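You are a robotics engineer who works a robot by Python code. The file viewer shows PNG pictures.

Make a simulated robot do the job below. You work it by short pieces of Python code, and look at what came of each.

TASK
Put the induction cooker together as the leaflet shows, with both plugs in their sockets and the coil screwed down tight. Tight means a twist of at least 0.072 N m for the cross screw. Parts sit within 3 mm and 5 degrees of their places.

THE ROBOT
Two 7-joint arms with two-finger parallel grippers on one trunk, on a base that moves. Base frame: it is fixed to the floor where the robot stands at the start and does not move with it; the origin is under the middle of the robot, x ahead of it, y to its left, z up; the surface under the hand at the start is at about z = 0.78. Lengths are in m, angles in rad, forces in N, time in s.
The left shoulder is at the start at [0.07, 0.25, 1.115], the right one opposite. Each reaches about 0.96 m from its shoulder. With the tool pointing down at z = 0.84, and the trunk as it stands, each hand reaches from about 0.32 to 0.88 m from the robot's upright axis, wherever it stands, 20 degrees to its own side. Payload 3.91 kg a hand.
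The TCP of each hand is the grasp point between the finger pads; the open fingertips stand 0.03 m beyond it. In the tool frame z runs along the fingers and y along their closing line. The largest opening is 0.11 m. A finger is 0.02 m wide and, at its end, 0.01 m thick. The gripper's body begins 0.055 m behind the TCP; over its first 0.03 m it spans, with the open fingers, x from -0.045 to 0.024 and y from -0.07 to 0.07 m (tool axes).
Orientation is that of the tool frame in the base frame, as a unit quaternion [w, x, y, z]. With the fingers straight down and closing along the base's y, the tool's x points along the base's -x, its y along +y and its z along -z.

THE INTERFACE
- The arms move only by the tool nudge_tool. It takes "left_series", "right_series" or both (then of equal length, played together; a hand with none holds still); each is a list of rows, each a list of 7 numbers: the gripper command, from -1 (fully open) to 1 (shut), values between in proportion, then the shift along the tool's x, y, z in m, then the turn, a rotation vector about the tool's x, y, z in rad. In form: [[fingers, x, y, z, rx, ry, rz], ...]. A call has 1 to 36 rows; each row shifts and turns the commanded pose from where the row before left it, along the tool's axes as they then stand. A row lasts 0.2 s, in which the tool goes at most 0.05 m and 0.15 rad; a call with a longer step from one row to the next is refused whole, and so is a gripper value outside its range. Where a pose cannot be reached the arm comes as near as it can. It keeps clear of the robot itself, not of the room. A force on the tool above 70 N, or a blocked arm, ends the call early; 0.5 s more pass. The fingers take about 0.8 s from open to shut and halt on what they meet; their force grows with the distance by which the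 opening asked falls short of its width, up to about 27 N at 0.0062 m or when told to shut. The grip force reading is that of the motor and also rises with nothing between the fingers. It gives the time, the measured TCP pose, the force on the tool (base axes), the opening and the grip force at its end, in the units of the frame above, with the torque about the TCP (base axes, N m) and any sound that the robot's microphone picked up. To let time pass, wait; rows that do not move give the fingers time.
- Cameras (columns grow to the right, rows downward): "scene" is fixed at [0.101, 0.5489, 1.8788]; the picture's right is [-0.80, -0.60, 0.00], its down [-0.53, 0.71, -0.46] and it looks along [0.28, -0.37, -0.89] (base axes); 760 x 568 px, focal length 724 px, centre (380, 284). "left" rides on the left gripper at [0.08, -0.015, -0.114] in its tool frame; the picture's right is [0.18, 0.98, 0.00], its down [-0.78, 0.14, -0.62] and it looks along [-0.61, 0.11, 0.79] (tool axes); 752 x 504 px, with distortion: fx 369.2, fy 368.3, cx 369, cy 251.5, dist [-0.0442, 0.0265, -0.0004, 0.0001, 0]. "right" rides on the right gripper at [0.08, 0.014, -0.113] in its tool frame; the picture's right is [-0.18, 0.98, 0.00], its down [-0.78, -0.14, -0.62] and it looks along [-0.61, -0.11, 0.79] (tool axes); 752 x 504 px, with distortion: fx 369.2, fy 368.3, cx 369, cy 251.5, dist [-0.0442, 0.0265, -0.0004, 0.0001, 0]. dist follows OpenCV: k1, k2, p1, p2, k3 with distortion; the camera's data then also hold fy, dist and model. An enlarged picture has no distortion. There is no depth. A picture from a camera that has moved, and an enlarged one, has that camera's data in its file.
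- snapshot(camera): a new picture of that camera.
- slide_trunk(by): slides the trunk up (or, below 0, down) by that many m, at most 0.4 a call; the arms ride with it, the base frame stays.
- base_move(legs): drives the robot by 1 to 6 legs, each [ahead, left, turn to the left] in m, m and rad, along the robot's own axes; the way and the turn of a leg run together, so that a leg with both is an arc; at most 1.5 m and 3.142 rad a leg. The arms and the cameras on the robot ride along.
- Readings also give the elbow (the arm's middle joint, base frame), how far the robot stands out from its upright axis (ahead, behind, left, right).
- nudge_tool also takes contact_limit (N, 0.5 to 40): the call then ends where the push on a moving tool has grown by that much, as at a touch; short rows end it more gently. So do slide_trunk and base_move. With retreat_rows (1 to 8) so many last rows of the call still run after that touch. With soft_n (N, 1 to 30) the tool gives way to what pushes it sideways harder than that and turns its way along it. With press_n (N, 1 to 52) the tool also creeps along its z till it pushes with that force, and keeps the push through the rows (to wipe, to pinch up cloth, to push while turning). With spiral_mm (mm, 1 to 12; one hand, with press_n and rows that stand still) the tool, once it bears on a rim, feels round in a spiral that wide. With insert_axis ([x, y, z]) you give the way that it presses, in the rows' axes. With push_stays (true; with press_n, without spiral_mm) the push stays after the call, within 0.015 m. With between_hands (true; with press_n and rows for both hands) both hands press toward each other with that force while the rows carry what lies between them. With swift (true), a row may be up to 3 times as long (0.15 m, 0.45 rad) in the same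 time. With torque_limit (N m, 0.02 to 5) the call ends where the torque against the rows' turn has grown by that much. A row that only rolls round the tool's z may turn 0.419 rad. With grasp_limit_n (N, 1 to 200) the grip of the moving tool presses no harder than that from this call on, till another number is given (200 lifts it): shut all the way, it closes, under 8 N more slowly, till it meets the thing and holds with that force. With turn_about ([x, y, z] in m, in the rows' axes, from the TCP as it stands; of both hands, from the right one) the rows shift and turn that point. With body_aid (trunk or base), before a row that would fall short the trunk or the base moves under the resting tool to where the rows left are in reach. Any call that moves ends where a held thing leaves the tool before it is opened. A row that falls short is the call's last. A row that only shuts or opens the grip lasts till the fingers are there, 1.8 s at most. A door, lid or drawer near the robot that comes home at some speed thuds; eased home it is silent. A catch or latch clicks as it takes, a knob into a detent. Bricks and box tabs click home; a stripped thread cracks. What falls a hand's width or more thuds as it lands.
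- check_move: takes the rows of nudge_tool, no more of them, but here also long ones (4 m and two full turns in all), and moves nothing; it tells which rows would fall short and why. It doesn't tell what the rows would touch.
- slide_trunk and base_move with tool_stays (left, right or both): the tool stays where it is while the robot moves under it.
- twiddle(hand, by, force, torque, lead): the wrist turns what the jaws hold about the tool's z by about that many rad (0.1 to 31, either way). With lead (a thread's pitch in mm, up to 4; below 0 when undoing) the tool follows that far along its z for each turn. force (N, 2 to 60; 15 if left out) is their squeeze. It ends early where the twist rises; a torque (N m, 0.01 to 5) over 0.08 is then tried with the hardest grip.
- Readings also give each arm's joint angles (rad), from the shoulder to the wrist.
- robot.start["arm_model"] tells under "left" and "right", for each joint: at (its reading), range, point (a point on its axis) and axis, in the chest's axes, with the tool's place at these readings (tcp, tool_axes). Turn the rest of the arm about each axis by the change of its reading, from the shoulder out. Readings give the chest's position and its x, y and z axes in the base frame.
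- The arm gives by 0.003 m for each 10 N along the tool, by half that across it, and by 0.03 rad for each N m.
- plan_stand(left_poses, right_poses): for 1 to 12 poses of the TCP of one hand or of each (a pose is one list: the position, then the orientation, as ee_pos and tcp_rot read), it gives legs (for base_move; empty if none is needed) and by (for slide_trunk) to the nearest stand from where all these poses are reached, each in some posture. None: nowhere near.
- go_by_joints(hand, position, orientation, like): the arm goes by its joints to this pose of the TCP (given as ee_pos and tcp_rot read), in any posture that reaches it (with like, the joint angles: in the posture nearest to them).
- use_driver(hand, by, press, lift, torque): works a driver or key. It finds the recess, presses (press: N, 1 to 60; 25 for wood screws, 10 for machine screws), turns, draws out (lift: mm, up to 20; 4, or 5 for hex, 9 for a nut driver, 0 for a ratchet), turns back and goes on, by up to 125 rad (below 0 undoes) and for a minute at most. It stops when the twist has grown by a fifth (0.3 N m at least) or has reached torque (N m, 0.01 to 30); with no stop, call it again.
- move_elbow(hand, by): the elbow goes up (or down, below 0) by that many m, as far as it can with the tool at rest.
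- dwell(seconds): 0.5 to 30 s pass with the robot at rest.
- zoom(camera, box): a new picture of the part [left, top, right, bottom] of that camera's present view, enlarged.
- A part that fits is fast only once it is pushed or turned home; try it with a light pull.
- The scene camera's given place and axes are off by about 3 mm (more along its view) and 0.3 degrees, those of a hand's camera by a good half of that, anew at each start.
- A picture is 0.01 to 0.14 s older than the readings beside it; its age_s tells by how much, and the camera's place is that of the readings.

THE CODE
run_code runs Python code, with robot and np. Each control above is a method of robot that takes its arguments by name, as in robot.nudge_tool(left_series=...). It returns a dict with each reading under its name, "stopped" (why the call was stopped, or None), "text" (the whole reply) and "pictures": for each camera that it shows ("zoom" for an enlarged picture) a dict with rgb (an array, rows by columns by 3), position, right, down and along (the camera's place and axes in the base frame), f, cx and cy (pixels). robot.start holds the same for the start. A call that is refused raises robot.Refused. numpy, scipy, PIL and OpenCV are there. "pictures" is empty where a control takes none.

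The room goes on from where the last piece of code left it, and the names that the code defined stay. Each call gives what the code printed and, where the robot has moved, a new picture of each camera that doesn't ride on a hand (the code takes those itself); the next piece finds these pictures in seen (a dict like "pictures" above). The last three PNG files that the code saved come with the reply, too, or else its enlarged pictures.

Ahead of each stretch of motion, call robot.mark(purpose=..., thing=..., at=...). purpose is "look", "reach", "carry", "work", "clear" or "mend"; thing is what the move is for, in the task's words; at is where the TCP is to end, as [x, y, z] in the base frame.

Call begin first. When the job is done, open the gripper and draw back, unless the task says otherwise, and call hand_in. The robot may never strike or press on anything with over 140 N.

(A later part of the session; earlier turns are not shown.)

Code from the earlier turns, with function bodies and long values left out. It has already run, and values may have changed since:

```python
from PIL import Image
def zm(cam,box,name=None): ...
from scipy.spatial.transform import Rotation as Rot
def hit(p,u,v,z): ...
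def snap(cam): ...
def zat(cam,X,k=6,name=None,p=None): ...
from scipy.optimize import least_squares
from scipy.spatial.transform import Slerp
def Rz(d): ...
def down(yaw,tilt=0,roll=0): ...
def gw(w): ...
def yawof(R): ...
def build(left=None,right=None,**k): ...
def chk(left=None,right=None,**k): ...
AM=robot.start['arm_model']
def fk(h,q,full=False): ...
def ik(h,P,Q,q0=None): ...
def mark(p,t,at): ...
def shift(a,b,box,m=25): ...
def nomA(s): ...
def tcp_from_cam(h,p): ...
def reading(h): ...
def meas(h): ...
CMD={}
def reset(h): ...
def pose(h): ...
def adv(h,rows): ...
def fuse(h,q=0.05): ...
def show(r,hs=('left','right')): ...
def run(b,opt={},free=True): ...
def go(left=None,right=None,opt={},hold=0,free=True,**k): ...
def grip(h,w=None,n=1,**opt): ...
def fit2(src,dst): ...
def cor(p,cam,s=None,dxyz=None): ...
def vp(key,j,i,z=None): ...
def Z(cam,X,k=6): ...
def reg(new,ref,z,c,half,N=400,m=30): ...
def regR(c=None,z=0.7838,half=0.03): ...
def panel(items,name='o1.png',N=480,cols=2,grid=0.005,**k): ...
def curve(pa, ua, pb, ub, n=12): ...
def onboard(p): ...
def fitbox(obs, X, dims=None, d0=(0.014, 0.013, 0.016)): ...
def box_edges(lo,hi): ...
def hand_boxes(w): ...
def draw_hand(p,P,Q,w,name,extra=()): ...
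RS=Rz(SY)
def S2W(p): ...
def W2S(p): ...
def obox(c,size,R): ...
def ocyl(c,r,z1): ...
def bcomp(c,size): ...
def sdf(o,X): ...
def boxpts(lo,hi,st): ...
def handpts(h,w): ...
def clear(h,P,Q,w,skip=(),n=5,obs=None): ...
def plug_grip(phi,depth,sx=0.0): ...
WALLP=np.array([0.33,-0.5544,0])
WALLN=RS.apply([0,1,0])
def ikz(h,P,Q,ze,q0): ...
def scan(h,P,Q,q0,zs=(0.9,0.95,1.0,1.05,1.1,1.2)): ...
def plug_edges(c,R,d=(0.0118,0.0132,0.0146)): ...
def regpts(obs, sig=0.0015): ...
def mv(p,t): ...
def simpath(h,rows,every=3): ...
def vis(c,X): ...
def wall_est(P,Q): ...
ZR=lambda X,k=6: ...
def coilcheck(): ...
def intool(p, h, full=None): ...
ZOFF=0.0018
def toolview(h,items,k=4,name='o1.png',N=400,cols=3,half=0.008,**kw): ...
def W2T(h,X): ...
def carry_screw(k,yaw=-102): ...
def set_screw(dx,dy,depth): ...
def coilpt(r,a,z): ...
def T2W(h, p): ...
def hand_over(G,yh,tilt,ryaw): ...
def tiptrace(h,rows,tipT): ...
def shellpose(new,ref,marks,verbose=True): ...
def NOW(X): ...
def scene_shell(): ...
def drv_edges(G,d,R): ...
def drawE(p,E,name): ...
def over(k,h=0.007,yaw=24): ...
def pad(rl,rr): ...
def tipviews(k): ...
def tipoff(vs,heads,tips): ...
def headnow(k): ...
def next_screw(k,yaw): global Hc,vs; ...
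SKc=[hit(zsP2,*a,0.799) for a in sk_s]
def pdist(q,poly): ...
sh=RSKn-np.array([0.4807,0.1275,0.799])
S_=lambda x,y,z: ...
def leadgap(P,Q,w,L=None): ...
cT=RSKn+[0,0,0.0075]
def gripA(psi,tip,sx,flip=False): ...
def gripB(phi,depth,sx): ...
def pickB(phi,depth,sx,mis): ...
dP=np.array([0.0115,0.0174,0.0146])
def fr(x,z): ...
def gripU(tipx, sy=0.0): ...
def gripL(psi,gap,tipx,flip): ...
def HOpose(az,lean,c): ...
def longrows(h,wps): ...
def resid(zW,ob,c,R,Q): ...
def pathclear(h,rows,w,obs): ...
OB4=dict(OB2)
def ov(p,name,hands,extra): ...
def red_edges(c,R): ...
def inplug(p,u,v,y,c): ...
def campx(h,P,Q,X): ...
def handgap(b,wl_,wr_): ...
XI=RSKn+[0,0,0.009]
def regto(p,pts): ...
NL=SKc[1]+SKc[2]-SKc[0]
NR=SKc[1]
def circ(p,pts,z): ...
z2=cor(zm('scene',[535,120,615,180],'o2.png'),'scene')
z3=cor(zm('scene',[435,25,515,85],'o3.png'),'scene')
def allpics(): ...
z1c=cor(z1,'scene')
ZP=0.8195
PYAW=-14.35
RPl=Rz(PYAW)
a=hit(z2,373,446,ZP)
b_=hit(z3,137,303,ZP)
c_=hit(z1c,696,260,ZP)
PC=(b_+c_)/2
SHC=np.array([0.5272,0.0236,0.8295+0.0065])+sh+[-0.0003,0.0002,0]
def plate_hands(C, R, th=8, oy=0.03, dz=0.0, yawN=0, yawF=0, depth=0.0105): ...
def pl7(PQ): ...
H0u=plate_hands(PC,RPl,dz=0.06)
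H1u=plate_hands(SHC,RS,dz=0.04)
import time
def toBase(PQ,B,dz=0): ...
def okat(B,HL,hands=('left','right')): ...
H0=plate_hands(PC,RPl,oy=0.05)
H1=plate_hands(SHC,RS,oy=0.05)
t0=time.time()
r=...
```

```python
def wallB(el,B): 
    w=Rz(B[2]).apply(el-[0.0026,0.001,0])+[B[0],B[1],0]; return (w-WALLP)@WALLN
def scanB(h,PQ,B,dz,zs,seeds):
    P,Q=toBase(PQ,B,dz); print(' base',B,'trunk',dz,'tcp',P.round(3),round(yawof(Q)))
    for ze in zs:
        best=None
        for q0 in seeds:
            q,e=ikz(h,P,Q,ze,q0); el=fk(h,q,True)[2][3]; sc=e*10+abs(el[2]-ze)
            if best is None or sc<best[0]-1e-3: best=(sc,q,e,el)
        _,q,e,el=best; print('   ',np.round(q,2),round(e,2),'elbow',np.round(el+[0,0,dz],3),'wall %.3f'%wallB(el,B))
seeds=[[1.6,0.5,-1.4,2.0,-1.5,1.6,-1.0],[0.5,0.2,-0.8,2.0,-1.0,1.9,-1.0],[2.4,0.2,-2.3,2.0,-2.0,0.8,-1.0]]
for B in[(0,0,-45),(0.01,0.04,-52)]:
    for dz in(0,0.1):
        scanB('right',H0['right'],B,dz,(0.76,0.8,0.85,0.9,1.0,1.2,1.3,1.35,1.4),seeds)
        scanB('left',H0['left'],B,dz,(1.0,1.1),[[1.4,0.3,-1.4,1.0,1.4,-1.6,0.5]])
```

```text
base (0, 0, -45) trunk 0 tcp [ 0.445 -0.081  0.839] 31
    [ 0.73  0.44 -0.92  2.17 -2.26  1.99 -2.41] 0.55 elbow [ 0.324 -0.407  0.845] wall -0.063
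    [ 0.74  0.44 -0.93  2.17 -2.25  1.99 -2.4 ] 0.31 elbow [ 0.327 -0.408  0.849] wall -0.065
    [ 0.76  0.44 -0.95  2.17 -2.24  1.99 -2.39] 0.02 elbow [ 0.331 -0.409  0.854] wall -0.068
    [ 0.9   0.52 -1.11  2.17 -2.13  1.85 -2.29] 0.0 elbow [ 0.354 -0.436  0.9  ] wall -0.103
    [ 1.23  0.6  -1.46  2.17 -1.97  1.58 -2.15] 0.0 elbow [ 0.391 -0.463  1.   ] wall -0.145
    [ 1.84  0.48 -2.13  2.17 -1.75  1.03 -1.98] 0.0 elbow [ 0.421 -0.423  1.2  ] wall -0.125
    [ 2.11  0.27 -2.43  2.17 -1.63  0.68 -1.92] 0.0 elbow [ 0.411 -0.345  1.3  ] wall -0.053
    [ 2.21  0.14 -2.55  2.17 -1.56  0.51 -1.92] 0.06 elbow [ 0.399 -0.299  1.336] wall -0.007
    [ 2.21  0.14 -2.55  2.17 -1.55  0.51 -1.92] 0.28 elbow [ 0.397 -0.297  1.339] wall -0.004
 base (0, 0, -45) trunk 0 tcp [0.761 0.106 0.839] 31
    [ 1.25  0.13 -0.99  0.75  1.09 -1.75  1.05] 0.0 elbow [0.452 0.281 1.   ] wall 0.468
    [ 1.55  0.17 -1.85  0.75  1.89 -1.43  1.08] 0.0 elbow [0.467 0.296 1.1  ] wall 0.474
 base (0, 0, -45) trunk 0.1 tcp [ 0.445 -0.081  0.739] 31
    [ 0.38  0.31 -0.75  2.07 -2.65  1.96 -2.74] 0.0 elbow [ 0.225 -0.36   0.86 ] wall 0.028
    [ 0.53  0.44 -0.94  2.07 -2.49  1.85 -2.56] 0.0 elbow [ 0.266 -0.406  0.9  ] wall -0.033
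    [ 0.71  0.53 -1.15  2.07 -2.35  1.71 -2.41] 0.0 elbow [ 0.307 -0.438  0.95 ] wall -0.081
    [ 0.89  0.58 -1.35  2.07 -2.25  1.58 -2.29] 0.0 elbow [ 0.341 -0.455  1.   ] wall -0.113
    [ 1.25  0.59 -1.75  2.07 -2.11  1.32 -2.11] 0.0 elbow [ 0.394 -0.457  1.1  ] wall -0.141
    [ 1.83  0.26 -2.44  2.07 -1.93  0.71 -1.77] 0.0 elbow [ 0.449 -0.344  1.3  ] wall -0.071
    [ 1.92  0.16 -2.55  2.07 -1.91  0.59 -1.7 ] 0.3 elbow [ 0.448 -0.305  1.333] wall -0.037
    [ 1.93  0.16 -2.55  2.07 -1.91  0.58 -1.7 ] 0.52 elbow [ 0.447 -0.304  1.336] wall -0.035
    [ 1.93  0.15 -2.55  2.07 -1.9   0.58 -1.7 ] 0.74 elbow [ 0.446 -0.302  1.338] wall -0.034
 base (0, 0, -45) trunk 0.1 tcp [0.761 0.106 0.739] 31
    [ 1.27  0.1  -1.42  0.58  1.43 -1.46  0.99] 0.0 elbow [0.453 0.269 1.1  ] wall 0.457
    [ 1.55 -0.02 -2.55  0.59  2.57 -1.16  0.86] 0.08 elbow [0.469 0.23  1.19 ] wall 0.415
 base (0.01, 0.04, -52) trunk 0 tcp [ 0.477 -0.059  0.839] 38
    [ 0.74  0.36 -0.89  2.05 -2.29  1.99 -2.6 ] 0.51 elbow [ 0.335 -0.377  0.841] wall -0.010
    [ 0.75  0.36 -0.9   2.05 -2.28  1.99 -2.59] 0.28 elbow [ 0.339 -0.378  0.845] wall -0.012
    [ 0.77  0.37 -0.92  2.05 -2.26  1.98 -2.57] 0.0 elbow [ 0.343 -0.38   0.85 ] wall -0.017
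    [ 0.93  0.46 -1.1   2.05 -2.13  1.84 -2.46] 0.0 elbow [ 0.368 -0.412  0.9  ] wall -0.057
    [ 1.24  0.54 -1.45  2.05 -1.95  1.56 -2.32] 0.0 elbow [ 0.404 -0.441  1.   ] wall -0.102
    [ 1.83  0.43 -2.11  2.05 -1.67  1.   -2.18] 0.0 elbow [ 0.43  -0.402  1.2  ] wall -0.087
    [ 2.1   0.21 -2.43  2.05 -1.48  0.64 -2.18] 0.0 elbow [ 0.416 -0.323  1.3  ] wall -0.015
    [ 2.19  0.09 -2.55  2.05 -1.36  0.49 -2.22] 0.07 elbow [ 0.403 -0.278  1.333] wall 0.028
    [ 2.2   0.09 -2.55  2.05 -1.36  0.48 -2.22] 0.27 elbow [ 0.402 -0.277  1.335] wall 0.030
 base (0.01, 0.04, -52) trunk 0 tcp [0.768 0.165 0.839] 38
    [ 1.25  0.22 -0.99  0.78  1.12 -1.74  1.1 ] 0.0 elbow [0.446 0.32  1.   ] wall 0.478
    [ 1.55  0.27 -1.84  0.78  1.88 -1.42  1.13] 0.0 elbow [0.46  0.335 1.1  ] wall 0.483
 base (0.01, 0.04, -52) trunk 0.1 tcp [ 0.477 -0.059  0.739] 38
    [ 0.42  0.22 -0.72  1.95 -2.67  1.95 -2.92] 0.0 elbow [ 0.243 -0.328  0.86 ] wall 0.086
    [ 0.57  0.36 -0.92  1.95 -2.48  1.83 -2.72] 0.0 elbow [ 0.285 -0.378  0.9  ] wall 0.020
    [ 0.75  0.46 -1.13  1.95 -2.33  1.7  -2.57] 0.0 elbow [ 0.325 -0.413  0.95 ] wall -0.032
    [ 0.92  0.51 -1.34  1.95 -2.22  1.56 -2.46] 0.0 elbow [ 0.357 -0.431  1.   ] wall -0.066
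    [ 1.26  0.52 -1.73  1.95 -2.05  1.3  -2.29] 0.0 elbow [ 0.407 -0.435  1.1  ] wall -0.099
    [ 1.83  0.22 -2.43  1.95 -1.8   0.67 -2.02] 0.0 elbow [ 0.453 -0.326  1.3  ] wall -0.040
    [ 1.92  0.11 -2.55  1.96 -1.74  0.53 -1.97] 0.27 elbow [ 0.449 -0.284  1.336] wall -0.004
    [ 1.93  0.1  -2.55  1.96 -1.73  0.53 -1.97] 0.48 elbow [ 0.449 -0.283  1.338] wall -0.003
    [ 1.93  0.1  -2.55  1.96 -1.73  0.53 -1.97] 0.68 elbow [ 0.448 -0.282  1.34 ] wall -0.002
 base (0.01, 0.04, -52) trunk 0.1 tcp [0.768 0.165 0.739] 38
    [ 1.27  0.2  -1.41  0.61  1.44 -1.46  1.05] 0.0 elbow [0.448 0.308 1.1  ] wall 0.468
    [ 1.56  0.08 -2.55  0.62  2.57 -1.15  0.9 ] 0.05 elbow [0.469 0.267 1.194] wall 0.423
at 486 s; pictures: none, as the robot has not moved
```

```python
def plate_hands(C,R,thN=8,thF=5,oy=0.05,dz=0.0,yawN=0,yawF=0,below=0.003,gap=0.0):
    out={}
    for h,s,yw,th in(('right',-1,yawN,thN),('left',1,yawF,thF)):
        q=Rot.from_euler('y',s*th,degrees=True)*down(yw)
        inw=q.apply([1,0,0]); inw=inw*np.sign(-s*inw[0])
        a=q.apply([0,0,1]); cpt=np.array([s*(0.170+gap),oy,-0.0065])
        p=cpt-inw*0.010+a*(below/-a[2]-0.03)
        out[h]=(C+R.apply(p)+[0,0,dz+ZOFF],R*q)
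    return out
def best_right(PQ,B,dz,q0,mar=0.15):
    P,Q=toBase(PQ,B,dz); rg=np.array(AM['right']['range']); lo,hi=rg[:,0]+mar,rg[:,1]-mar
    def f(q):
        p,R,pts=fk('right',q,True); return np.r_[(p-P)*300,(R*Q.inv()).as_rotvec()*100,(0.3-wallB(pts[3],B))*1.0]
    s=least_squares(f,np.clip(q0,lo+1e-3,hi-1e-3),bounds=(lo,hi),max_nfev=60); el=fk('right',s.x,True)[2][3]
    return s.x,np.linalg.norm(s.fun[:6]),el,wallB(el,B)
res=[]
t0=time.time()
for hd,ys in[(-45,0.0),(-52,0.04),(-60,0.08),(-70,0.12)]:
    xy=RS.apply([-0.005,ys,0]); B=(xy[0],xy[1],hd)
    for dz in(0,0.08):
        Hh=plate_hands(PC,RPl); P,Q=toBase(Hh['left'],B,dz); ql,el_=ik('left',P,Q,[1.4,0.3,-1.4,1.0,1.4,-1.6,0.5])
        for thN in(8,22):
            Hh=plate_hands(PC,RPl,thN=thN); o=[]
            for q0 in([0.5,0.2,-0.8,2.0,-2.3,1.7,-2.4],[2.1,0.2,-2.3,2.0,-1.5,0.6,-2.0]):
                q,e,el,w=best_right(Hh['right'],B,dz,np.array(q0)); o.append('%s e%.2f el%s wall %.3f'%(np.round(q,1),e,np.round(el+[0,0,dz],2),w))
            print(hd,ys,dz,thN,'Lj4 %.2f'%ql[3],' | '.join(o))
print(time.time()-t0)
```

```text
-45 0.0 0 8 Lj4 0.79 [ 0.9  0.5 -1.1  2.2 -2.1  1.9 -2.3] e0.00 el[ 0.36 -0.43  0.9 ] wall -0.101 | [ 2.1  0.3 -2.4  2.2 -1.6  0.7 -1.9] e0.00 el[ 0.41 -0.35  1.3 ] wall -0.056
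-45 0.0 0 22 Lj4 0.79 [ 0.6  0.5 -0.9  2.3 -2.5  1.9 -2.5] e0.00 el[ 0.28 -0.42  0.82] wall -0.053 | [ 2.   0.4 -2.4  2.3 -2.2  0.7 -1.5] e0.00 el[ 0.41 -0.38  1.27] wall -0.084
-45 0.0 0.08 8 Lj4 0.68 [ 0.6  0.4 -1.   2.1 -2.4  1.9 -2.5] e0.00 el[ 0.29 -0.41  0.9 ] wall -0.048 | [ 1.9  0.3 -2.4  2.1 -1.9  0.7 -1.8] e0.00 el[ 0.44 -0.35  1.29] wall -0.074
-45 0.0 0.08 22 Lj4 0.68 [ 0.3  0.4 -0.8  2.2 -2.7  1.7 -2.7] e0.00 el[ 0.21 -0.4   0.85] wall 0.001 | [ 1.8  0.4 -2.4  2.2 -2.4  0.8 -1.5] e0.00 el[ 0.44 -0.38  1.26] wall -0.101
-52 0.04 0 8 Lj4 0.82 [ 0.9  0.4 -1.1  2.  -2.1  1.9 -2.5] e0.00 el[ 0.37 -0.41  0.89] wall -0.053 | [ 2.1  0.2 -2.4  2.  -1.5  0.7 -2.2] e0.00 el[ 0.42 -0.32  1.3 ] wall -0.018
-52 0.04 0 22 Lj4 0.82 [ 0.6  0.4 -0.8  2.2 -2.5  1.9 -2.7] e0.00 el[ 0.29 -0.38  0.81] wall 0.012 | [ 2.   0.3 -2.4  2.2 -2.1  0.6 -1.7] e0.00 el[ 0.42 -0.36  1.28] wall -0.049
-52 0.04 0.08 8 Lj4 0.71 [ 0.6  0.4 -0.9  2.  -2.4  1.9 -2.7] e0.00 el[ 0.3  -0.38  0.89] wall 0.007 | [ 1.9  0.2 -2.4  2.  -1.7  0.7 -2.1] e0.00 el[ 0.45 -0.33  1.3 ] wall -0.038
-52 0.04 0.08 22 Lj4 0.71 [ 0.4  0.3 -0.8  2.1 -2.7  1.7 -2.9] e0.00 el[ 0.23 -0.37  0.85] wall 0.058 | [ 1.8  0.3 -2.4  2.1 -2.3  0.7 -1.6] e0.00 el[ 0.45 -0.36  1.27] wall -0.067
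-60 0.08 0 8 Lj4 0.87 [ 0.9  0.3 -1.1  1.9 -2.2  1.9 -2.7] e0.00 el[ 0.38 -0.36  0.89] wall 0.006 | [ 2.1  0.1 -2.4  1.9 -1.3  0.6 -2.5] e0.00 el[ 0.42 -0.28  1.3 ] wall 0.032
-60 0.08 0 22 Lj4 0.87 [ 0.6  0.3 -0.8  2.  -2.5  1.8 -2.9] e0.00 el[ 0.32 -0.35  0.81] wall 0.063 | [ 2.   0.2 -2.4  2.  -1.9  0.5 -2. ] e0.00 el[ 0.43 -0.32  1.28] wall 0.002
-60 0.08 0.08 8 Lj4 0.77 [ 0.7  0.3 -0.9  1.8 -2.4  1.8 -2.9] e0.00 el[ 0.32 -0.34  0.9 ] wall 0.064 | [ 1.9  0.1 -2.4  1.8 -1.5  0.6 -2.3] e0.00 el[ 0.45 -0.28  1.3 ] wall 0.010
-60 0.08 0.08 22 Lj4 0.77 [ 0.6  0.4 -0.9  2.  -2.5  1.6 -2.9] e0.00 el[ 0.29 -0.38  0.88] wall 0.060 | [ 1.8  0.2 -2.4  2.  -2.1  0.6 -1.9] e0.00 el[ 0.45 -0.33  1.28] wall -0.018
-70 0.12 0 8 Lj4 0.96 [ 1.3  0.3 -1.4  1.7 -1.9  1.5 -2.7] e0.01 el[ 0.44 -0.33  1.  ] wall 0.019 | [ 2.1 -0.1 -2.4  1.7 -1.   0.6 -2.8] e0.00 el[ 0.43 -0.22  1.29] wall 0.098
-70 0.12 0 22 Lj4 0.96 [ 0.9  0.3 -1.1  1.8 -2.3  1.6 -2.9] e0.00 el[ 0.38 -0.34  0.88] wall 0.063 | [ 2.   0.  -2.4  1.8 -1.6  0.4 -2.4] e0.00 el[ 0.43 -0.26  1.28] wall 0.071
-70 0.12 0.08 8 Lj4 0.87 [ 1.   0.2 -1.3  1.6 -2.2  1.6 -2.8] e0.00 el[ 0.41 -0.32  0.99] wall 0.054 | [ 1.9 -0.1 -2.4  1.6 -1.3  0.6 -2.7] e0.00 el[ 0.45 -0.22  1.3 ] wall 0.074
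-70 0.12 0.08 22 Lj4 0.87 [ 0.9  0.3 -1.2  1.8 -2.3  1.4 -2.9] e0.00 el[ 0.37 -0.36  0.95] wall 0.065 | [ 1.8  0.1 -2.4  1.8 -1.8  0.4 -2.2] e0.00 el[ 0.46 -0.26  1.29] wall 0.047
5.960139274597168
at 486 s; pictures: none, as the robot has not moved
```

```python
Hh=plate_hands(PC,RPl,thN=8)
for hd,ys in[(-65,0.13),(-65,0.17),(-70,0.16),(-70,0.20),(-75,0.20)]:
    xy=RS.apply([-0.003,ys,0]); B=(xy[0],xy[1],hd)
    P,Q=toBase(Hh['left'],B); ql,e=ikz('left',P,Q,1.08,[1.4,0.3,-1.4,1.0,1.4,-1.6,0.5]); print(hd,ys,'left',P.round(3),np.round(ql,2),round(e,2))
    scanB('right',Hh['right'],B,0,(0.95,1.05,1.15,1.22),[[1.5,0.3,-1.6,1.7,-1.7,1.4,-2.6]])
```

```text
-65 0.13 left [0.78  0.277 0.841] [ 1.48  0.43 -1.65  0.78  1.68 -1.46  1.22] 0.0
 base (np.float64(0.030351617074360748), np.float64(0.12644279078291246), -65) trunk 0 tcp [ 0.548 -0.006  0.84 ] 51
    [ 1.11  0.35 -1.24  1.76 -2.03  1.68 -2.74] 0.0 elbow [ 0.416 -0.37   0.95 ] wall 0.027
    [ 1.4   0.39 -1.59  1.76 -1.81  1.4  -2.64] 0.0 elbow [ 0.442 -0.385  1.05 ] wall -0.003
    [ 1.69  0.34 -1.94  1.76 -1.6   1.11 -2.6 ] 0.0 elbow [ 0.451 -0.367  1.15 ] wall 0.001
    [ 1.87  0.24 -2.18  1.76 -1.42  0.89 -2.62] 0.0 elbow [ 0.447 -0.332  1.22 ] wall 0.027
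-65 0.17 left [0.811 0.251 0.841] [ 1.49  0.25 -1.7   0.48  1.75 -1.47  1.1 ] 0.0
 base (np.float64(0.04058294617014556), np.float64(0.16511215727544434), -65) trunk 0 tcp [ 0.579 -0.032  0.84 ] 51
    [ 1.11  0.38 -1.19  1.7  -2.03  1.67 -2.84] 0.0 elbow [ 0.412 -0.381  0.95 ] wall 0.063
    [ 1.4   0.43 -1.57  1.7  -1.79  1.39 -2.74] 0.0 elbow [ 0.436 -0.4    1.05 ] wall 0.032
    [ 1.69  0.38 -1.95  1.7  -1.56  1.1  -2.71] 0.0 elbow [ 0.446 -0.382  1.15 ] wall 0.035
    [ 1.88  0.28 -2.21  1.7  -1.37  0.88 -2.74] 0.0 elbow [ 0.444 -0.346  1.22 ] wall 0.060
-70 0.16 left [0.778 0.327 0.841] [ 1.48  0.5  -1.64  0.77  1.68 -1.46  1.24] 0.0
 base (np.float64(0.03802511389619936), np.float64(0.15544481565231139), -70) trunk 0 tcp [0.572 0.024 0.84 ] 56
    [ 1.12  0.26 -1.22  1.63 -2.04  1.67 -2.87] 0.0 elbow [ 0.426 -0.335  0.95 ] wall 0.072
    [ 1.41  0.3  -1.59  1.63 -1.78  1.39 -2.77] 0.0 elbow [ 0.452 -0.352  1.05 ] wall 0.041
    [ 1.68  0.25 -1.94  1.63 -1.54  1.1  -2.74] 0.0 elbow [ 0.46  -0.334  1.15 ] wall 0.045
    [ 1.87  0.15 -2.19  1.63 -1.32  0.88 -2.78] 0.0 elbow [ 0.453 -0.297  1.22 ] wall 0.072
-70 0.2 left [0.811 0.304 0.841] [ 1.49  0.31 -1.71  0.46  1.76 -1.47  1.11] 0.0
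 base (np.float64(0.04825644299198417), np.float64(0.19411418214484324), -70) trunk 0 tcp [0.604 0.002 0.84 ] 56
    [ 1.12  0.27 -1.18  1.56 -2.04  1.67 -2.97] 0.0 elbow [ 0.424 -0.342  0.95 ] wall 0.110
    [ 1.41  0.33 -1.57  1.56 -1.76  1.39 -2.87] 0.0 elbow [ 0.449 -0.363  1.05 ] wall 0.077
    [ 1.68  0.28 -1.95  1.56 -1.49  1.09 -2.86] 0.0 elbow [ 0.457 -0.344  1.15 ] wall 0.081
    [ 1.87  0.17 -2.22  1.56 -1.25  0.87 -2.91] 0.0 elbow [ 0.452 -0.306  1.22 ] wall 0.108
-75 0.2 left [0.781 0.373 0.841] [ 1.48  0.52 -1.64  0.69  1.7  -1.46  1.22] 0.0
 base (np.float64(0.04825644299198417), np.float64(0.19411418214484324), -75) trunk 0 tcp [0.602 0.054 0.84 ] 61
    [ 1.19  0.18 -1.28  1.48 -1.99  1.6  -2.98] 0.33 elbow [ 0.441 -0.305  0.973] wall 0.119
    [ 1.41  0.21 -1.58  1.47 -1.75  1.38 -2.93] 0.0 elbow [ 0.46  -0.316  1.05 ] wall 0.098
    [ 1.68  0.16 -1.95  1.47 -1.45  1.09 -2.92] 0.0 elbow [ 0.466 -0.297  1.15 ] wall 0.102
    [ 1.86  0.06 -2.21  1.47 -1.19  0.88 -2.98] 0.06 elbow [ 0.456 -0.26   1.216] wall 0.128
at 486 s; pictures: none, as the robot has not moved
```

```python
SEN=np.array([0.7164,0.2307,0.7992]); QS=down(-15)
PSg=SEN+[0,0,0.03-0.0035+ZOFF]
Pl,Ql=CMD['left']; Pr,Qr=CMD['right']
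wl=[(Pl+[0,0.0006,0]-Ql.apply([0,0,0.022])+[0,0,0.012],Ql,gw(0.0212)),(Pl+[0.03,0.01,0.075],Slerp([0,1],Rot.concatenate([Ql,QS]))(0.3),gw(0.026)),(PSg+[-0.02,-0.01,0.065],QS,gw(0.036)),(PSg+[0,0,0.014],QS,gw(0.036))]
for P2,Q2 in[(np.array([0.50,-0.15,1.0]),down(40,0,-14)),(np.array([0.55,-0.15,1.0]),down(40,0,-14)),(np.array([0.55,-0.14,1.0]),down(50,0,0))]:
  for mid in (None,(np.array([0.52,-0.06,0.98]),down(0,0,-20))):
    wr=([mid+(gw(0.06),)] if mid else [])+[(P2,Q2,-1)]
    b=build(left=wl,right=wr,v=0.03,rnd=0.015,w=0.11); print(len(b['left_series']),end=' '); simpath('right',b['right_series'])
pathclear('left',b['left_series'],0.0212,OB4); simpath('left',b['left_series']); handgap(b,0.03,0.06)
z=zm('scene',[660,0,760,75],'o1.png')
```

```text
14 elbow z min/end 1.178 1.252 wall min/end 0.036 0.055 ikerr 0.00 [ 2.06  0.72 -1.99  1.93 -1.03  1.28 -2.79]
16 elbow z min/end 1.180 1.239 wall min/end 0.052 0.052 ikerr 0.00 [ 2.01  0.73 -1.94  1.93 -1.06  1.31 -2.77]
14 elbow z min/end 1.178 1.242 wall min/end 0.042 0.077 ikerr 0.00 [ 2.    0.66 -1.96  1.77 -1.02  1.33 -2.88]
16 elbow z min/end 1.180 1.233 wall min/end 0.066 0.075 ikerr 0.00 [ 1.97  0.67 -1.93  1.77 -1.05  1.35 -2.87]
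17 elbow z min/end 1.177 1.291 wall min/end 0.064 0.113 ikerr 0.00 [ 2.13  0.55 -2.1   1.84 -1.15  1.27 -2.92]
18 elbow z min/end 1.180 1.265 wall min/end 0.066 0.104 ikerr 0.00 [ 2.05  0.59 -1.99  1.84 -1.21  1.35 -2.89]
left [(1.7, 'fing', 'blue'), (10.6, 'fing', 'blue'), (24.7, 'fing', 'wL'), (29.3, 'fing', 'wL'), (38.4, 'fing', 'wL'), (38.7, 'fing', 'wL'), (38.1, 'fing', 'wL'), (36.7, 'fing', 'wL'), (35.7, 'fing', 'wL'), (37.5, 'fing', 'wL'), (43.6, 'fing', 'wL'), (52.3, 'fing', 'wL'), (62.7, 'fing', 'wL'), (73.5, 'fing', 'wL'), (66.2, 'fing', 'table'), (47.9, 'fing', 'table'), (35.8, 'fing', 'table'), (29.7, 'fing', 'table')]
elbow z min/end 1.039 1.058 wall min/end 0.984 0.986 ikerr 0.00 [ 1.4   0.56 -1.5   1.23  1.45 -1.51  0.41]
hand gap [37, 37, 37, 45, 58, 76, 95, 116, 132, 149, 166, 185, 205, 227, 246, 262, 273, 279]
at 486 s; pictures: o1.png
```

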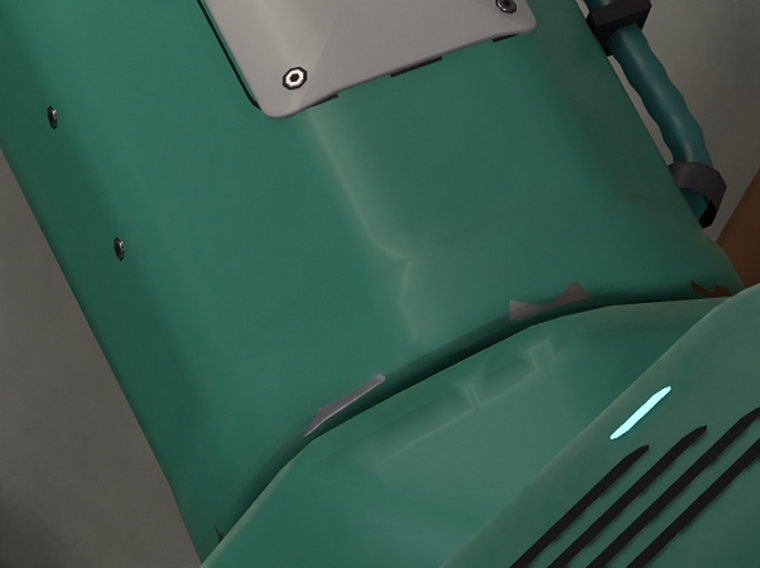

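```python
wr=[(np.array([0.52,-0.06,0.98]),down(-5,0,-22),gw(0.06)),(np.array([0.56,-0.165,1.0]),down(22,0,-8),-1)]
b=build(left=wl,right=wr,v=0.03,rnd=0.015,w=0.11); simpath('right',b['right_series']); pathclear('right',b['right_series'],0.11,OB4)
mark('clear','red plug',wl[0][0])
r=grip('left',0.0212); print(r['left_force'])
mark('reach','sensor',PSg)
c=chk(left=wl,right=wr,v=0.03,rnd=0.015,w=0.11)
if 'every row' in c['text'] and abs(r['left_force'][2])<6:
    r=go(left=wl,right=wr,v=0.03,rnd=0.015,w=0.11)
    fl=snap('left'); zLs=zat('left',SEN,5,None,fl); Image.fromarray(zLs['rgb']).save('o1.png')
    zSa=cor(zat('scene',XI+[0.015,-0.015,0],8),'scene'); Image.fromarray(zSa['rgb']).save('o2.png')
    Image.fromarray(snap('right')['rgb']).save('o3.png')
```

```text
elbow z min/end 1.181 1.252 wall min/end 0.066 0.071 ikerr 0.00 [ 2.04  0.68 -2.    1.8  -1.13  1.3  -2.54]
right [(69.8, 'fing', 'toroid'), (76.6, 'fing', 'toroid'), (84.2, 'fing', 'wR'), (83.2, 'fing', 'wR'), (84.8, 'fing', 'wR'), (89.1, 'fing', 'wR'), (95.5, 'fing', 'wR'), (102.6, 'fing', 'wR'), (112.2, 'fing', 'wR'), (123.3, 'fing', 'wR'), (135.2, 'fing', 'wR'), (143.5, 'fing', 'leaflet'), (139.3, 'fing', 'leaflet')]
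t 487.7 stopped: None
left read [0.4968 0.1227 0.8267] cmd [0.497  0.1251 0.8284] yaw -16.08/-16.11 z [-0.3533  0.0974 -0.9304] F [-1.1, -1.7, -0.4] T [-0.04, -0.01, 0.02] w 0.0213 g 0.5 elb [0.4121, 0.4428, 1.0343]
left joints allow a turn about the tool's z of: [3.84, -2.094]|left_mean force: [-0.24, -0.27, -0.18]|right_mean force: [-0.46, 0.09, -0.11]
[-1.1, -1.7, -0.4]
rows 13
every row is in reach
!! large residual left [ 0.0009  0.001  -0.0056] [ 0.0042 -0.0039  0.0063]
t 491.0 stopped: None
left read [0.7167 0.2311 0.8375] cmd [0.717  0.2313 0.8381] yaw -14.71/-14.78 z [ 0.0045  0.0035 -1.    ] F [-0.6, 1.0, 0.5] T [-0.01, 0.01, -0.05] w 0.0357 g 0.1 elb [0.4149, 0.4498, 1.0568]
right read [ 0.5595 -0.1638  1.0006] cmd [ 0.5603 -0.1646  1.0005] yaw 22.08/22.01 z [-0.0511  0.1263 -0.9907] F [0.6, -0.1, 0.1] T [-0.02, 0.01, 0.0] w 0.11 g 0.0 elb [0.3562, -0.482, 1.2781]
left joints allow a turn about the tool's z of: [3.316, -2.618]|right joints allow a turn about the tool's z of: [5.76, -0.524]
at 491 s; pictures: scene, o1.png, o2.png, o3.png
```

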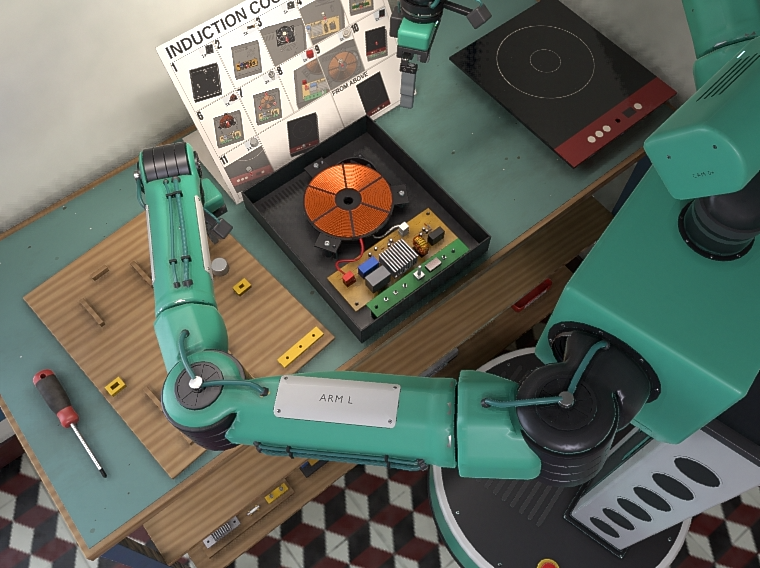

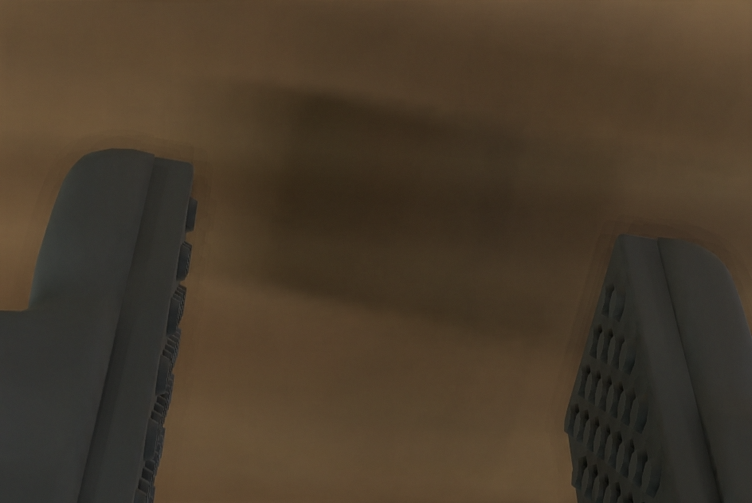

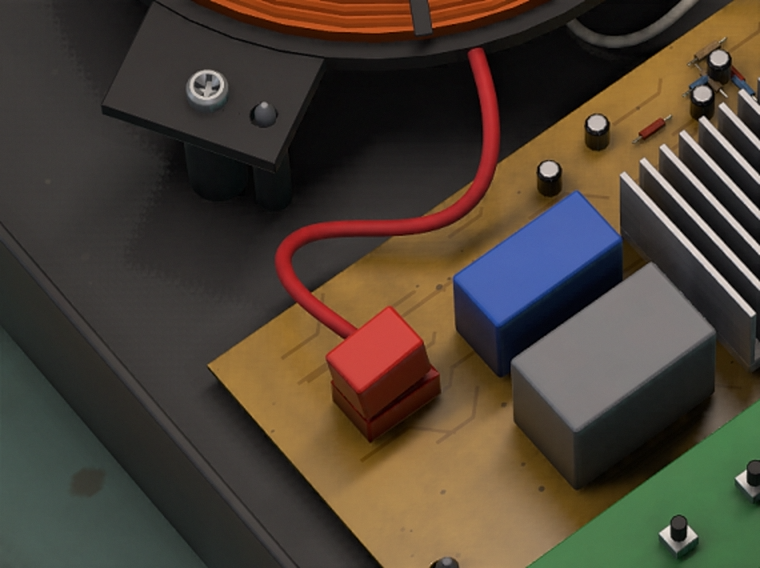

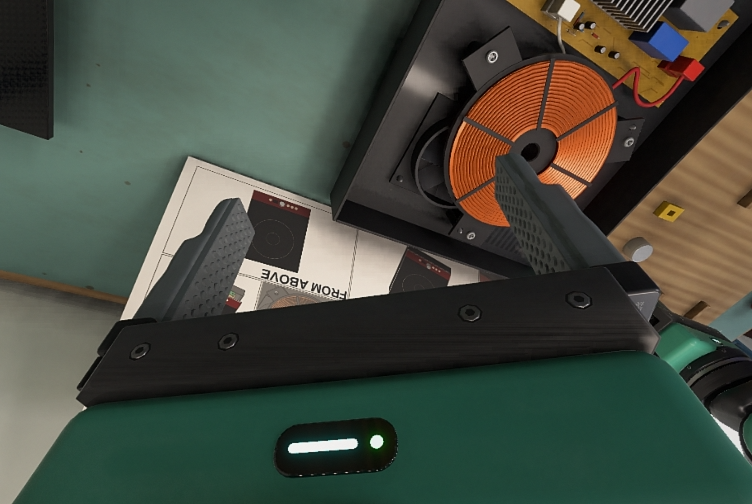

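```python
Image.fromarray(fl['rgb']).save('o1.png')
zSa=cor(zat('scene',XI,18),'scene'); zRa=cor(zat('right',XI,12),'right')
Image.fromarray(zSa['rgb']).save('o2.png'); Image.fromarray(zRa['rgb']).save('o3.png')
```

```text
at 491 s; pictures: o1.png, o2.png, o3.png
```

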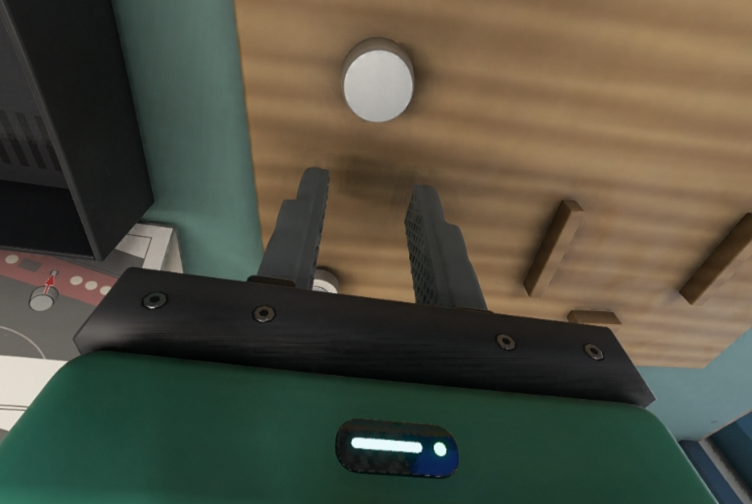

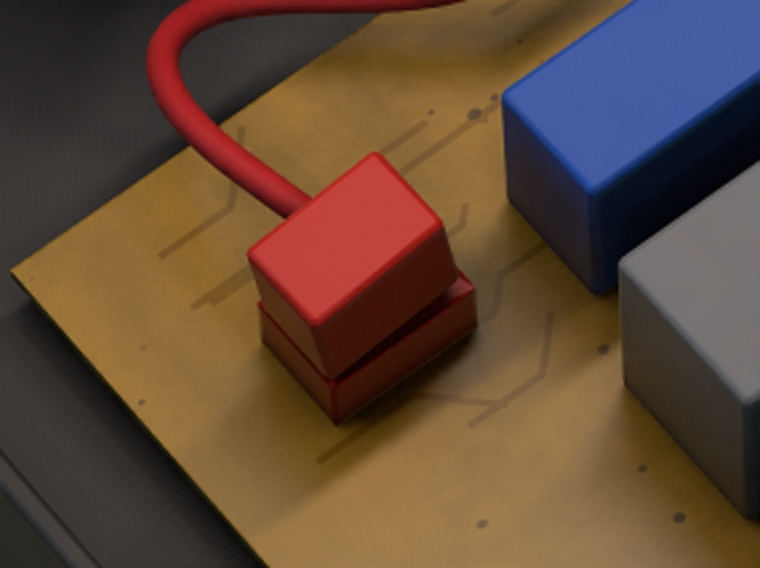

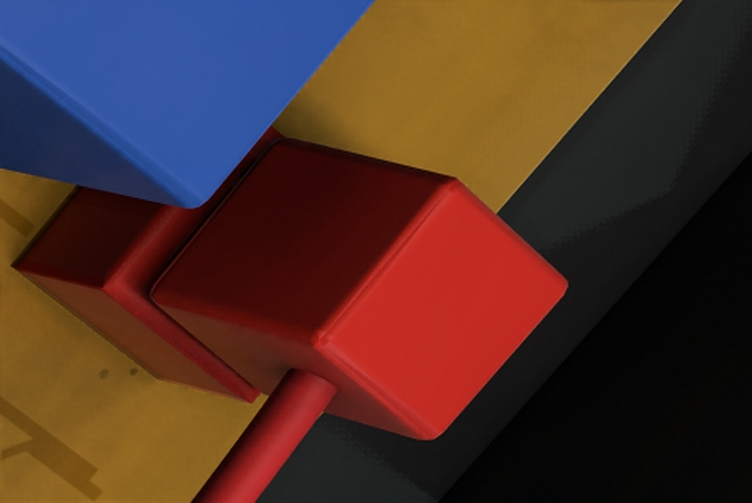

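```python
NLs=hit(zSa,337,381,0.799); print(NLs,NL,hit(zSa,475,287,0.799),NR,hit(zSa,259,302,0.799),SKc[2])
dsh=np.mean([hit(zSa,475,287,0.799)-NR,hit(zSa,259,302,0.799)-SKc[2]],0); print('shell shift',dsh)
zr4=regto(zRa,[(SKc[0]+dsh,104,287),(SKc[2]+dsh,254,403),(SKc[0]+dsh-[0,0,0.009],12,266)])
ob=[(zSa,(1,-1,1),376,151),(zSa,(-1,-1,1),443,222),(zSa,(-1,1,1),315,326),(zSa,(1,1,1),247,253),(zSa,(-1,-1,-1),458,280),(zSa,(-1,1,-1),334,379),
(zr4,(1,-1,1),320,342),(zr4,(-1,-1,1),455,176),(zr4,(-1,1,1),570,286),(zr4,(1,1,1),432,442),(zr4,(1,-1,-1),150,299),(zr4,(-1,-1,-1),282,137)]
c4,R4=fitbox(ob,cT,dims=dP); print('centre - seat',np.round(RS.inv().apply(c4-cT-dsh)*1000,1),'rot (shell axes)',np.degrees((RS.inv()*R4).as_rotvec()).round(1))
XW=np.array([0.462,-0.003,0.805])
Image.fromarray(zat('scene',XW,18)['rgb']).save('o1.png'); Image.fromarray(zat('right',XW+[0.006,0,0],10)['rgb']).save('o2.png')
flc=cor(fl,'left'); X=hit(flc,320,287,0.797); print(X); zLs=zat('left',X,7,None,fl); Image.fromarray(zLs['rgb']).save('o3.png')
```

```text
[0.4758 0.1371 0.799 ] [0.4759 0.1399 0.799 ] [0.471  0.1196 0.799 ] [0.4711 0.1217 0.799 ] [0.4881 0.1347 0.799 ] [0.4883 0.1367 0.799 ]
shell shift [-0.0001 -0.002   0.    ]
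[[-2.2, -1.0, -1.0], [-2.1, -1.2, -1.2], [-2.2, -1.1, -1.0]]
rms 0.27541026367515237 c [0.4799 0.1286 0.8074] dims [0.014 0.013 0.016]
lead [ 0.9726 -0.2323  0.0033] across [ 0.2312  0.9663 -0.1131] up [0.0231 0.1107 0.9936]
centre - seat [-0.1  1.4  0.9] rot (shell axes) [-6.5 -0.3  1.4]
[0.7782 0.2001 0.797 ]
at 491 s; pictures: o1.png, o2.png, o3.png
```

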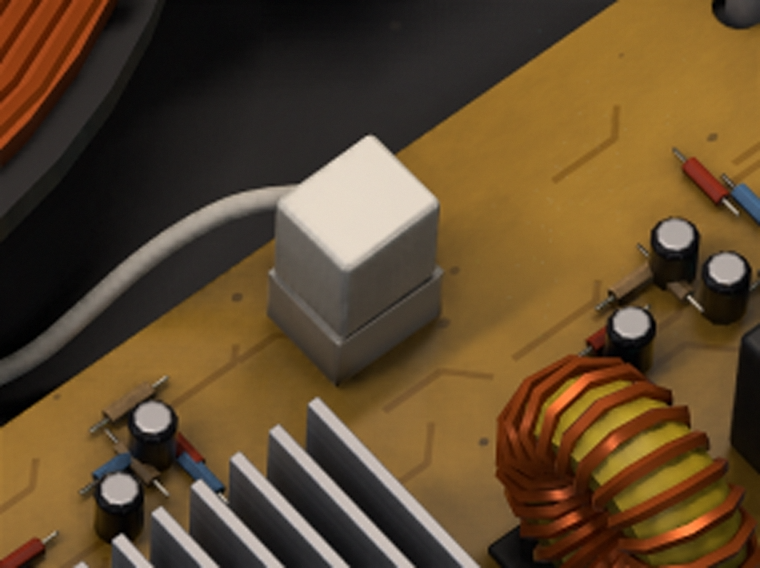

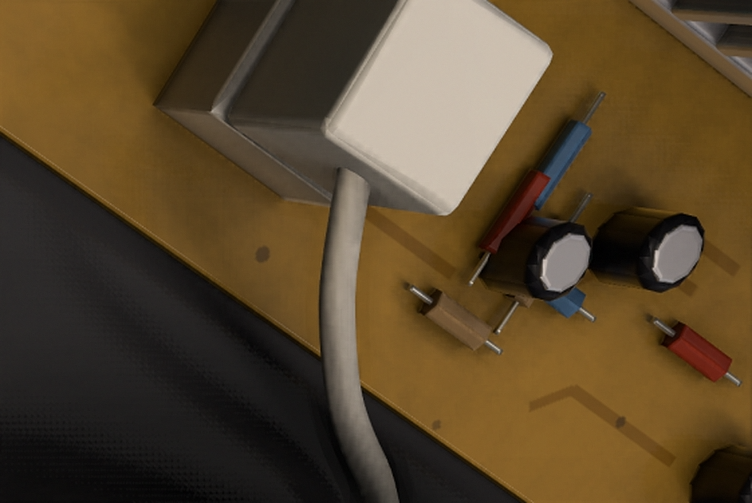

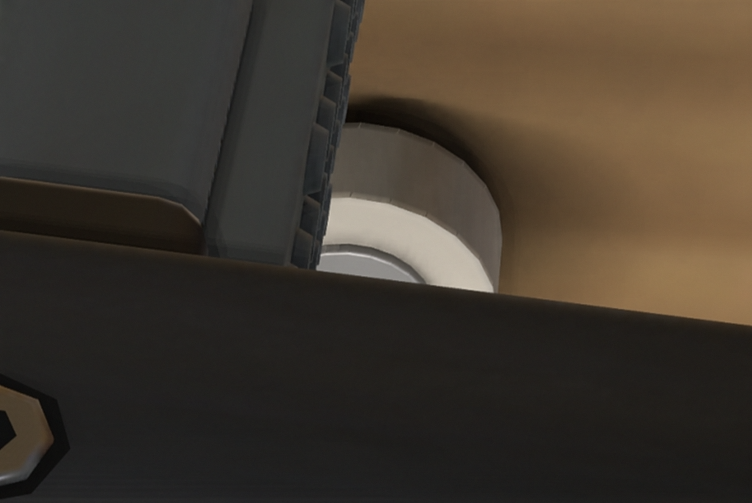

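```python
zWl=T2W('left',intool(zLs,'left'))
X=np.array([hit(zWl,u,v,0.7992)[:2] for u,v in[(332,196),(390,200),(440,222),(480,262),(494,290)]])
s=least_squares(lambda c:np.linalg.norm(X-c,axis=1)-0.0121,[0.785,0.198]); SEN=np.r_[s.x,0.7992]; print(SEN,s.fun.round(4))
reset('left'); Pl,Ql=CMD['left']; Pr,Qr=CMD['right']
QS=down(-15); PSg=SEN+[0,0,0.03-0.0035+ZOFF]
wl=[(Pl+[0.01,-0.005,0.022],QS,gw(0.036)),(PSg+[-0.004,0.002,0.032],QS,gw(0.036)),(PSg+[0,0,0.02],QS,gw(0.036))]
top=c4+R4.apply([0,0,0.0073]); seat=cT+dsh+[0,0,0.0073]; print(top,seat)
QPr=down(5); PPr=np.array([seat[0],seat[1],0.8155+0.03+ZOFF])
wr=[(np.array([0.50,0.06,0.94]),QPr,gw(0.02)),(PPr+[0,0,0.045],QPr,1.0),(PPr+[0,0,0.012],QPr,1.0)]
b=build(left=wl,right=wr,v=0.025,rnd=0.015,w=0.1); simpath('right',b['right_series']); pathclear('right',b['right_series'],0.03,OB4); pathclear('left',b['left_series'],0.036,OB4); handgap(b,0.036,0.05)
print(clear('left',PSg,QS,0.036,obs=OB4,n=3), clear('right',PPr-[0,0,0.003],QPr,0.0,obs=OB4,n=3))
c=chk(left=wl,right=wr,v=0.025,rnd=0.015,w=0.1)
```

```text
[0.7825 0.1962 0.7992] [-0.0002  0.0002  0.0001 -0.0001 -0.    ]
[0.48   0.1294 0.8146] [0.4796 0.1272 0.8138]
elbow z min/end 1.250 1.250 wall min/end 0.086 0.388 ikerr 0.00 [ 1.95 -0.13 -2.14  1.62 -1.14  0.98 -1.72]
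right [(137.9, 'fing', 'wR'), (130.8, 'fing', 'wR'), (123.2, 'fing', 'wR'), (117.7, 'fing', 'wR'), (113.9, 'fing', 'wR'), (113.7, 'fing', 'wR'), (108.0, 'fing', 'coil'), (102.4, 'fing', 'coil'), (96.9, 'fing', 'coil'), (91.3, 'fing', 'coil'), (84.8, 'fing', 'coil'), (73.0, 'fing', 'coil'), (61.5, 'fing', 'coil'), (53.0, 'fing', 'wL'), (32.1, 'fing', 'wL'), (21.3, 'fing', 'blue'), (13.5, 'fing', 'blue')]
left [(26.1, 'fing', 'table'), (30.4, 'fing', 'table'), (35.8, 'fing', 'table'), (40.6, 'fing', 'table'), (44.0, 'fing', 'table'), (45.9, 'fing', 'table'), (46.5, 'fing', 'table'), (46.7, 'fing', 'table'), (45.0, 'body', 'leaflet'), (40.0, 'body', 'leaflet'), (35.0, 'body', 'leaflet'), (30.0, 'body', 'leaflet'), (25.1, 'body', 'leaflet'), (20.1, 'body', 'leaflet'), (16.3, 'body', 'leaflet'), (14.8, 'body', 'leaflet'), (14.3, 'body', 'leaflet')]
hand gap [279, 262, 243, 224, 208, 192, 180, 162, 146, 133, 124, 123, 127, 134, 141, 142, 142]
[(14.0, 'body', 'leaflet'), (17.5, 'fing', 'table'), (49.1, 'fing', 'leaflet')] [(6.7, 'fing', 'blue'), (15.3, 'fing', 'rsock'), (15.5, 'fing', 'gray')]
rows 17
every row is in reach
at 491 s; pictures: scene
```

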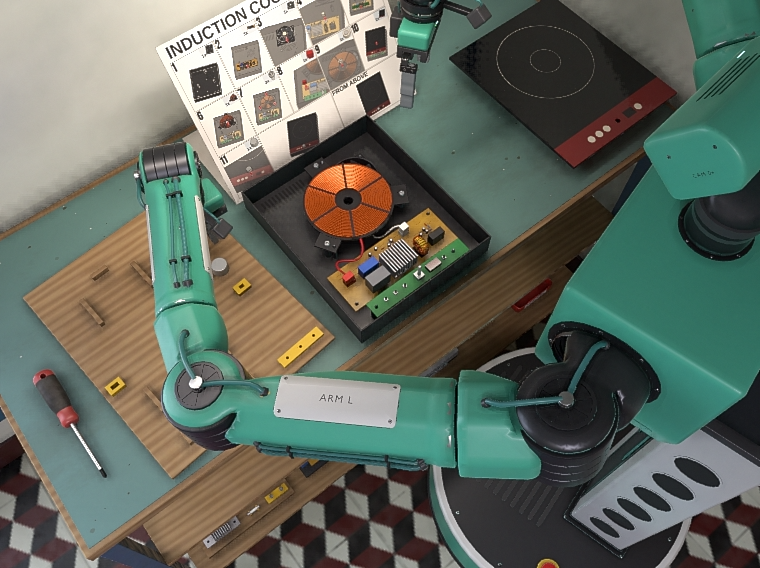

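```python
mark('mend','red plug',PPr)
r=go(left=wl,right=wr,v=0.02,rnd=0.015,w=0.1)
fl=snap('left'); zLs=zat('left',SEN,5,None,fl); Image.fromarray(zLs['rgb']).save('o1.png')
zRa=zat('right',seat,5); zSa=cor(zat('scene',seat,12),'scene')
Pr,Qr=CMD['right']; zWr=T2W('right',intool(zRa,'right'))
ov(zWr,'o2.png',[(Pr-[0,0,ZOFF],Qr,0.0)],red_edges(c4,R4)); ov(zSa,'o3.png',[(Pr-[0,0,ZOFF],Qr,0.0)],red_edges(c4,R4))
```

```text
t 496.1 stopped: None
left read [0.7804 0.1961 0.8495] cmd [0.7814 0.1962 0.8482] yaw -15.06/-15.03 z [ 0.0057 -0.0028 -1.    ] F [0.0, 0.3, -0.1] T [-0.03, 0.03, 0.0] w 0.0357 g 0.1 elb [0.4519, 0.3674, 1.0657]
right read [0.4788 0.1273 0.8593] cmd [0.4797 0.1277 0.8597] yaw 5.16/5.06 z [ 0.002   0.0001 -1.    ] F [0.4, -0.4, 1.0] T [-0.02, 0.0, -0.03] w 0.0002 g 21.3 elb [0.4399, -0.1823, 1.2549]
left joints allow a turn about the tool's z of: [3.142, -2.793]|right joints allow a turn about the tool's z of: [2.094, -1.222]
at 496 s; pictures: scene, o1.png, o2.png, o3.png
```

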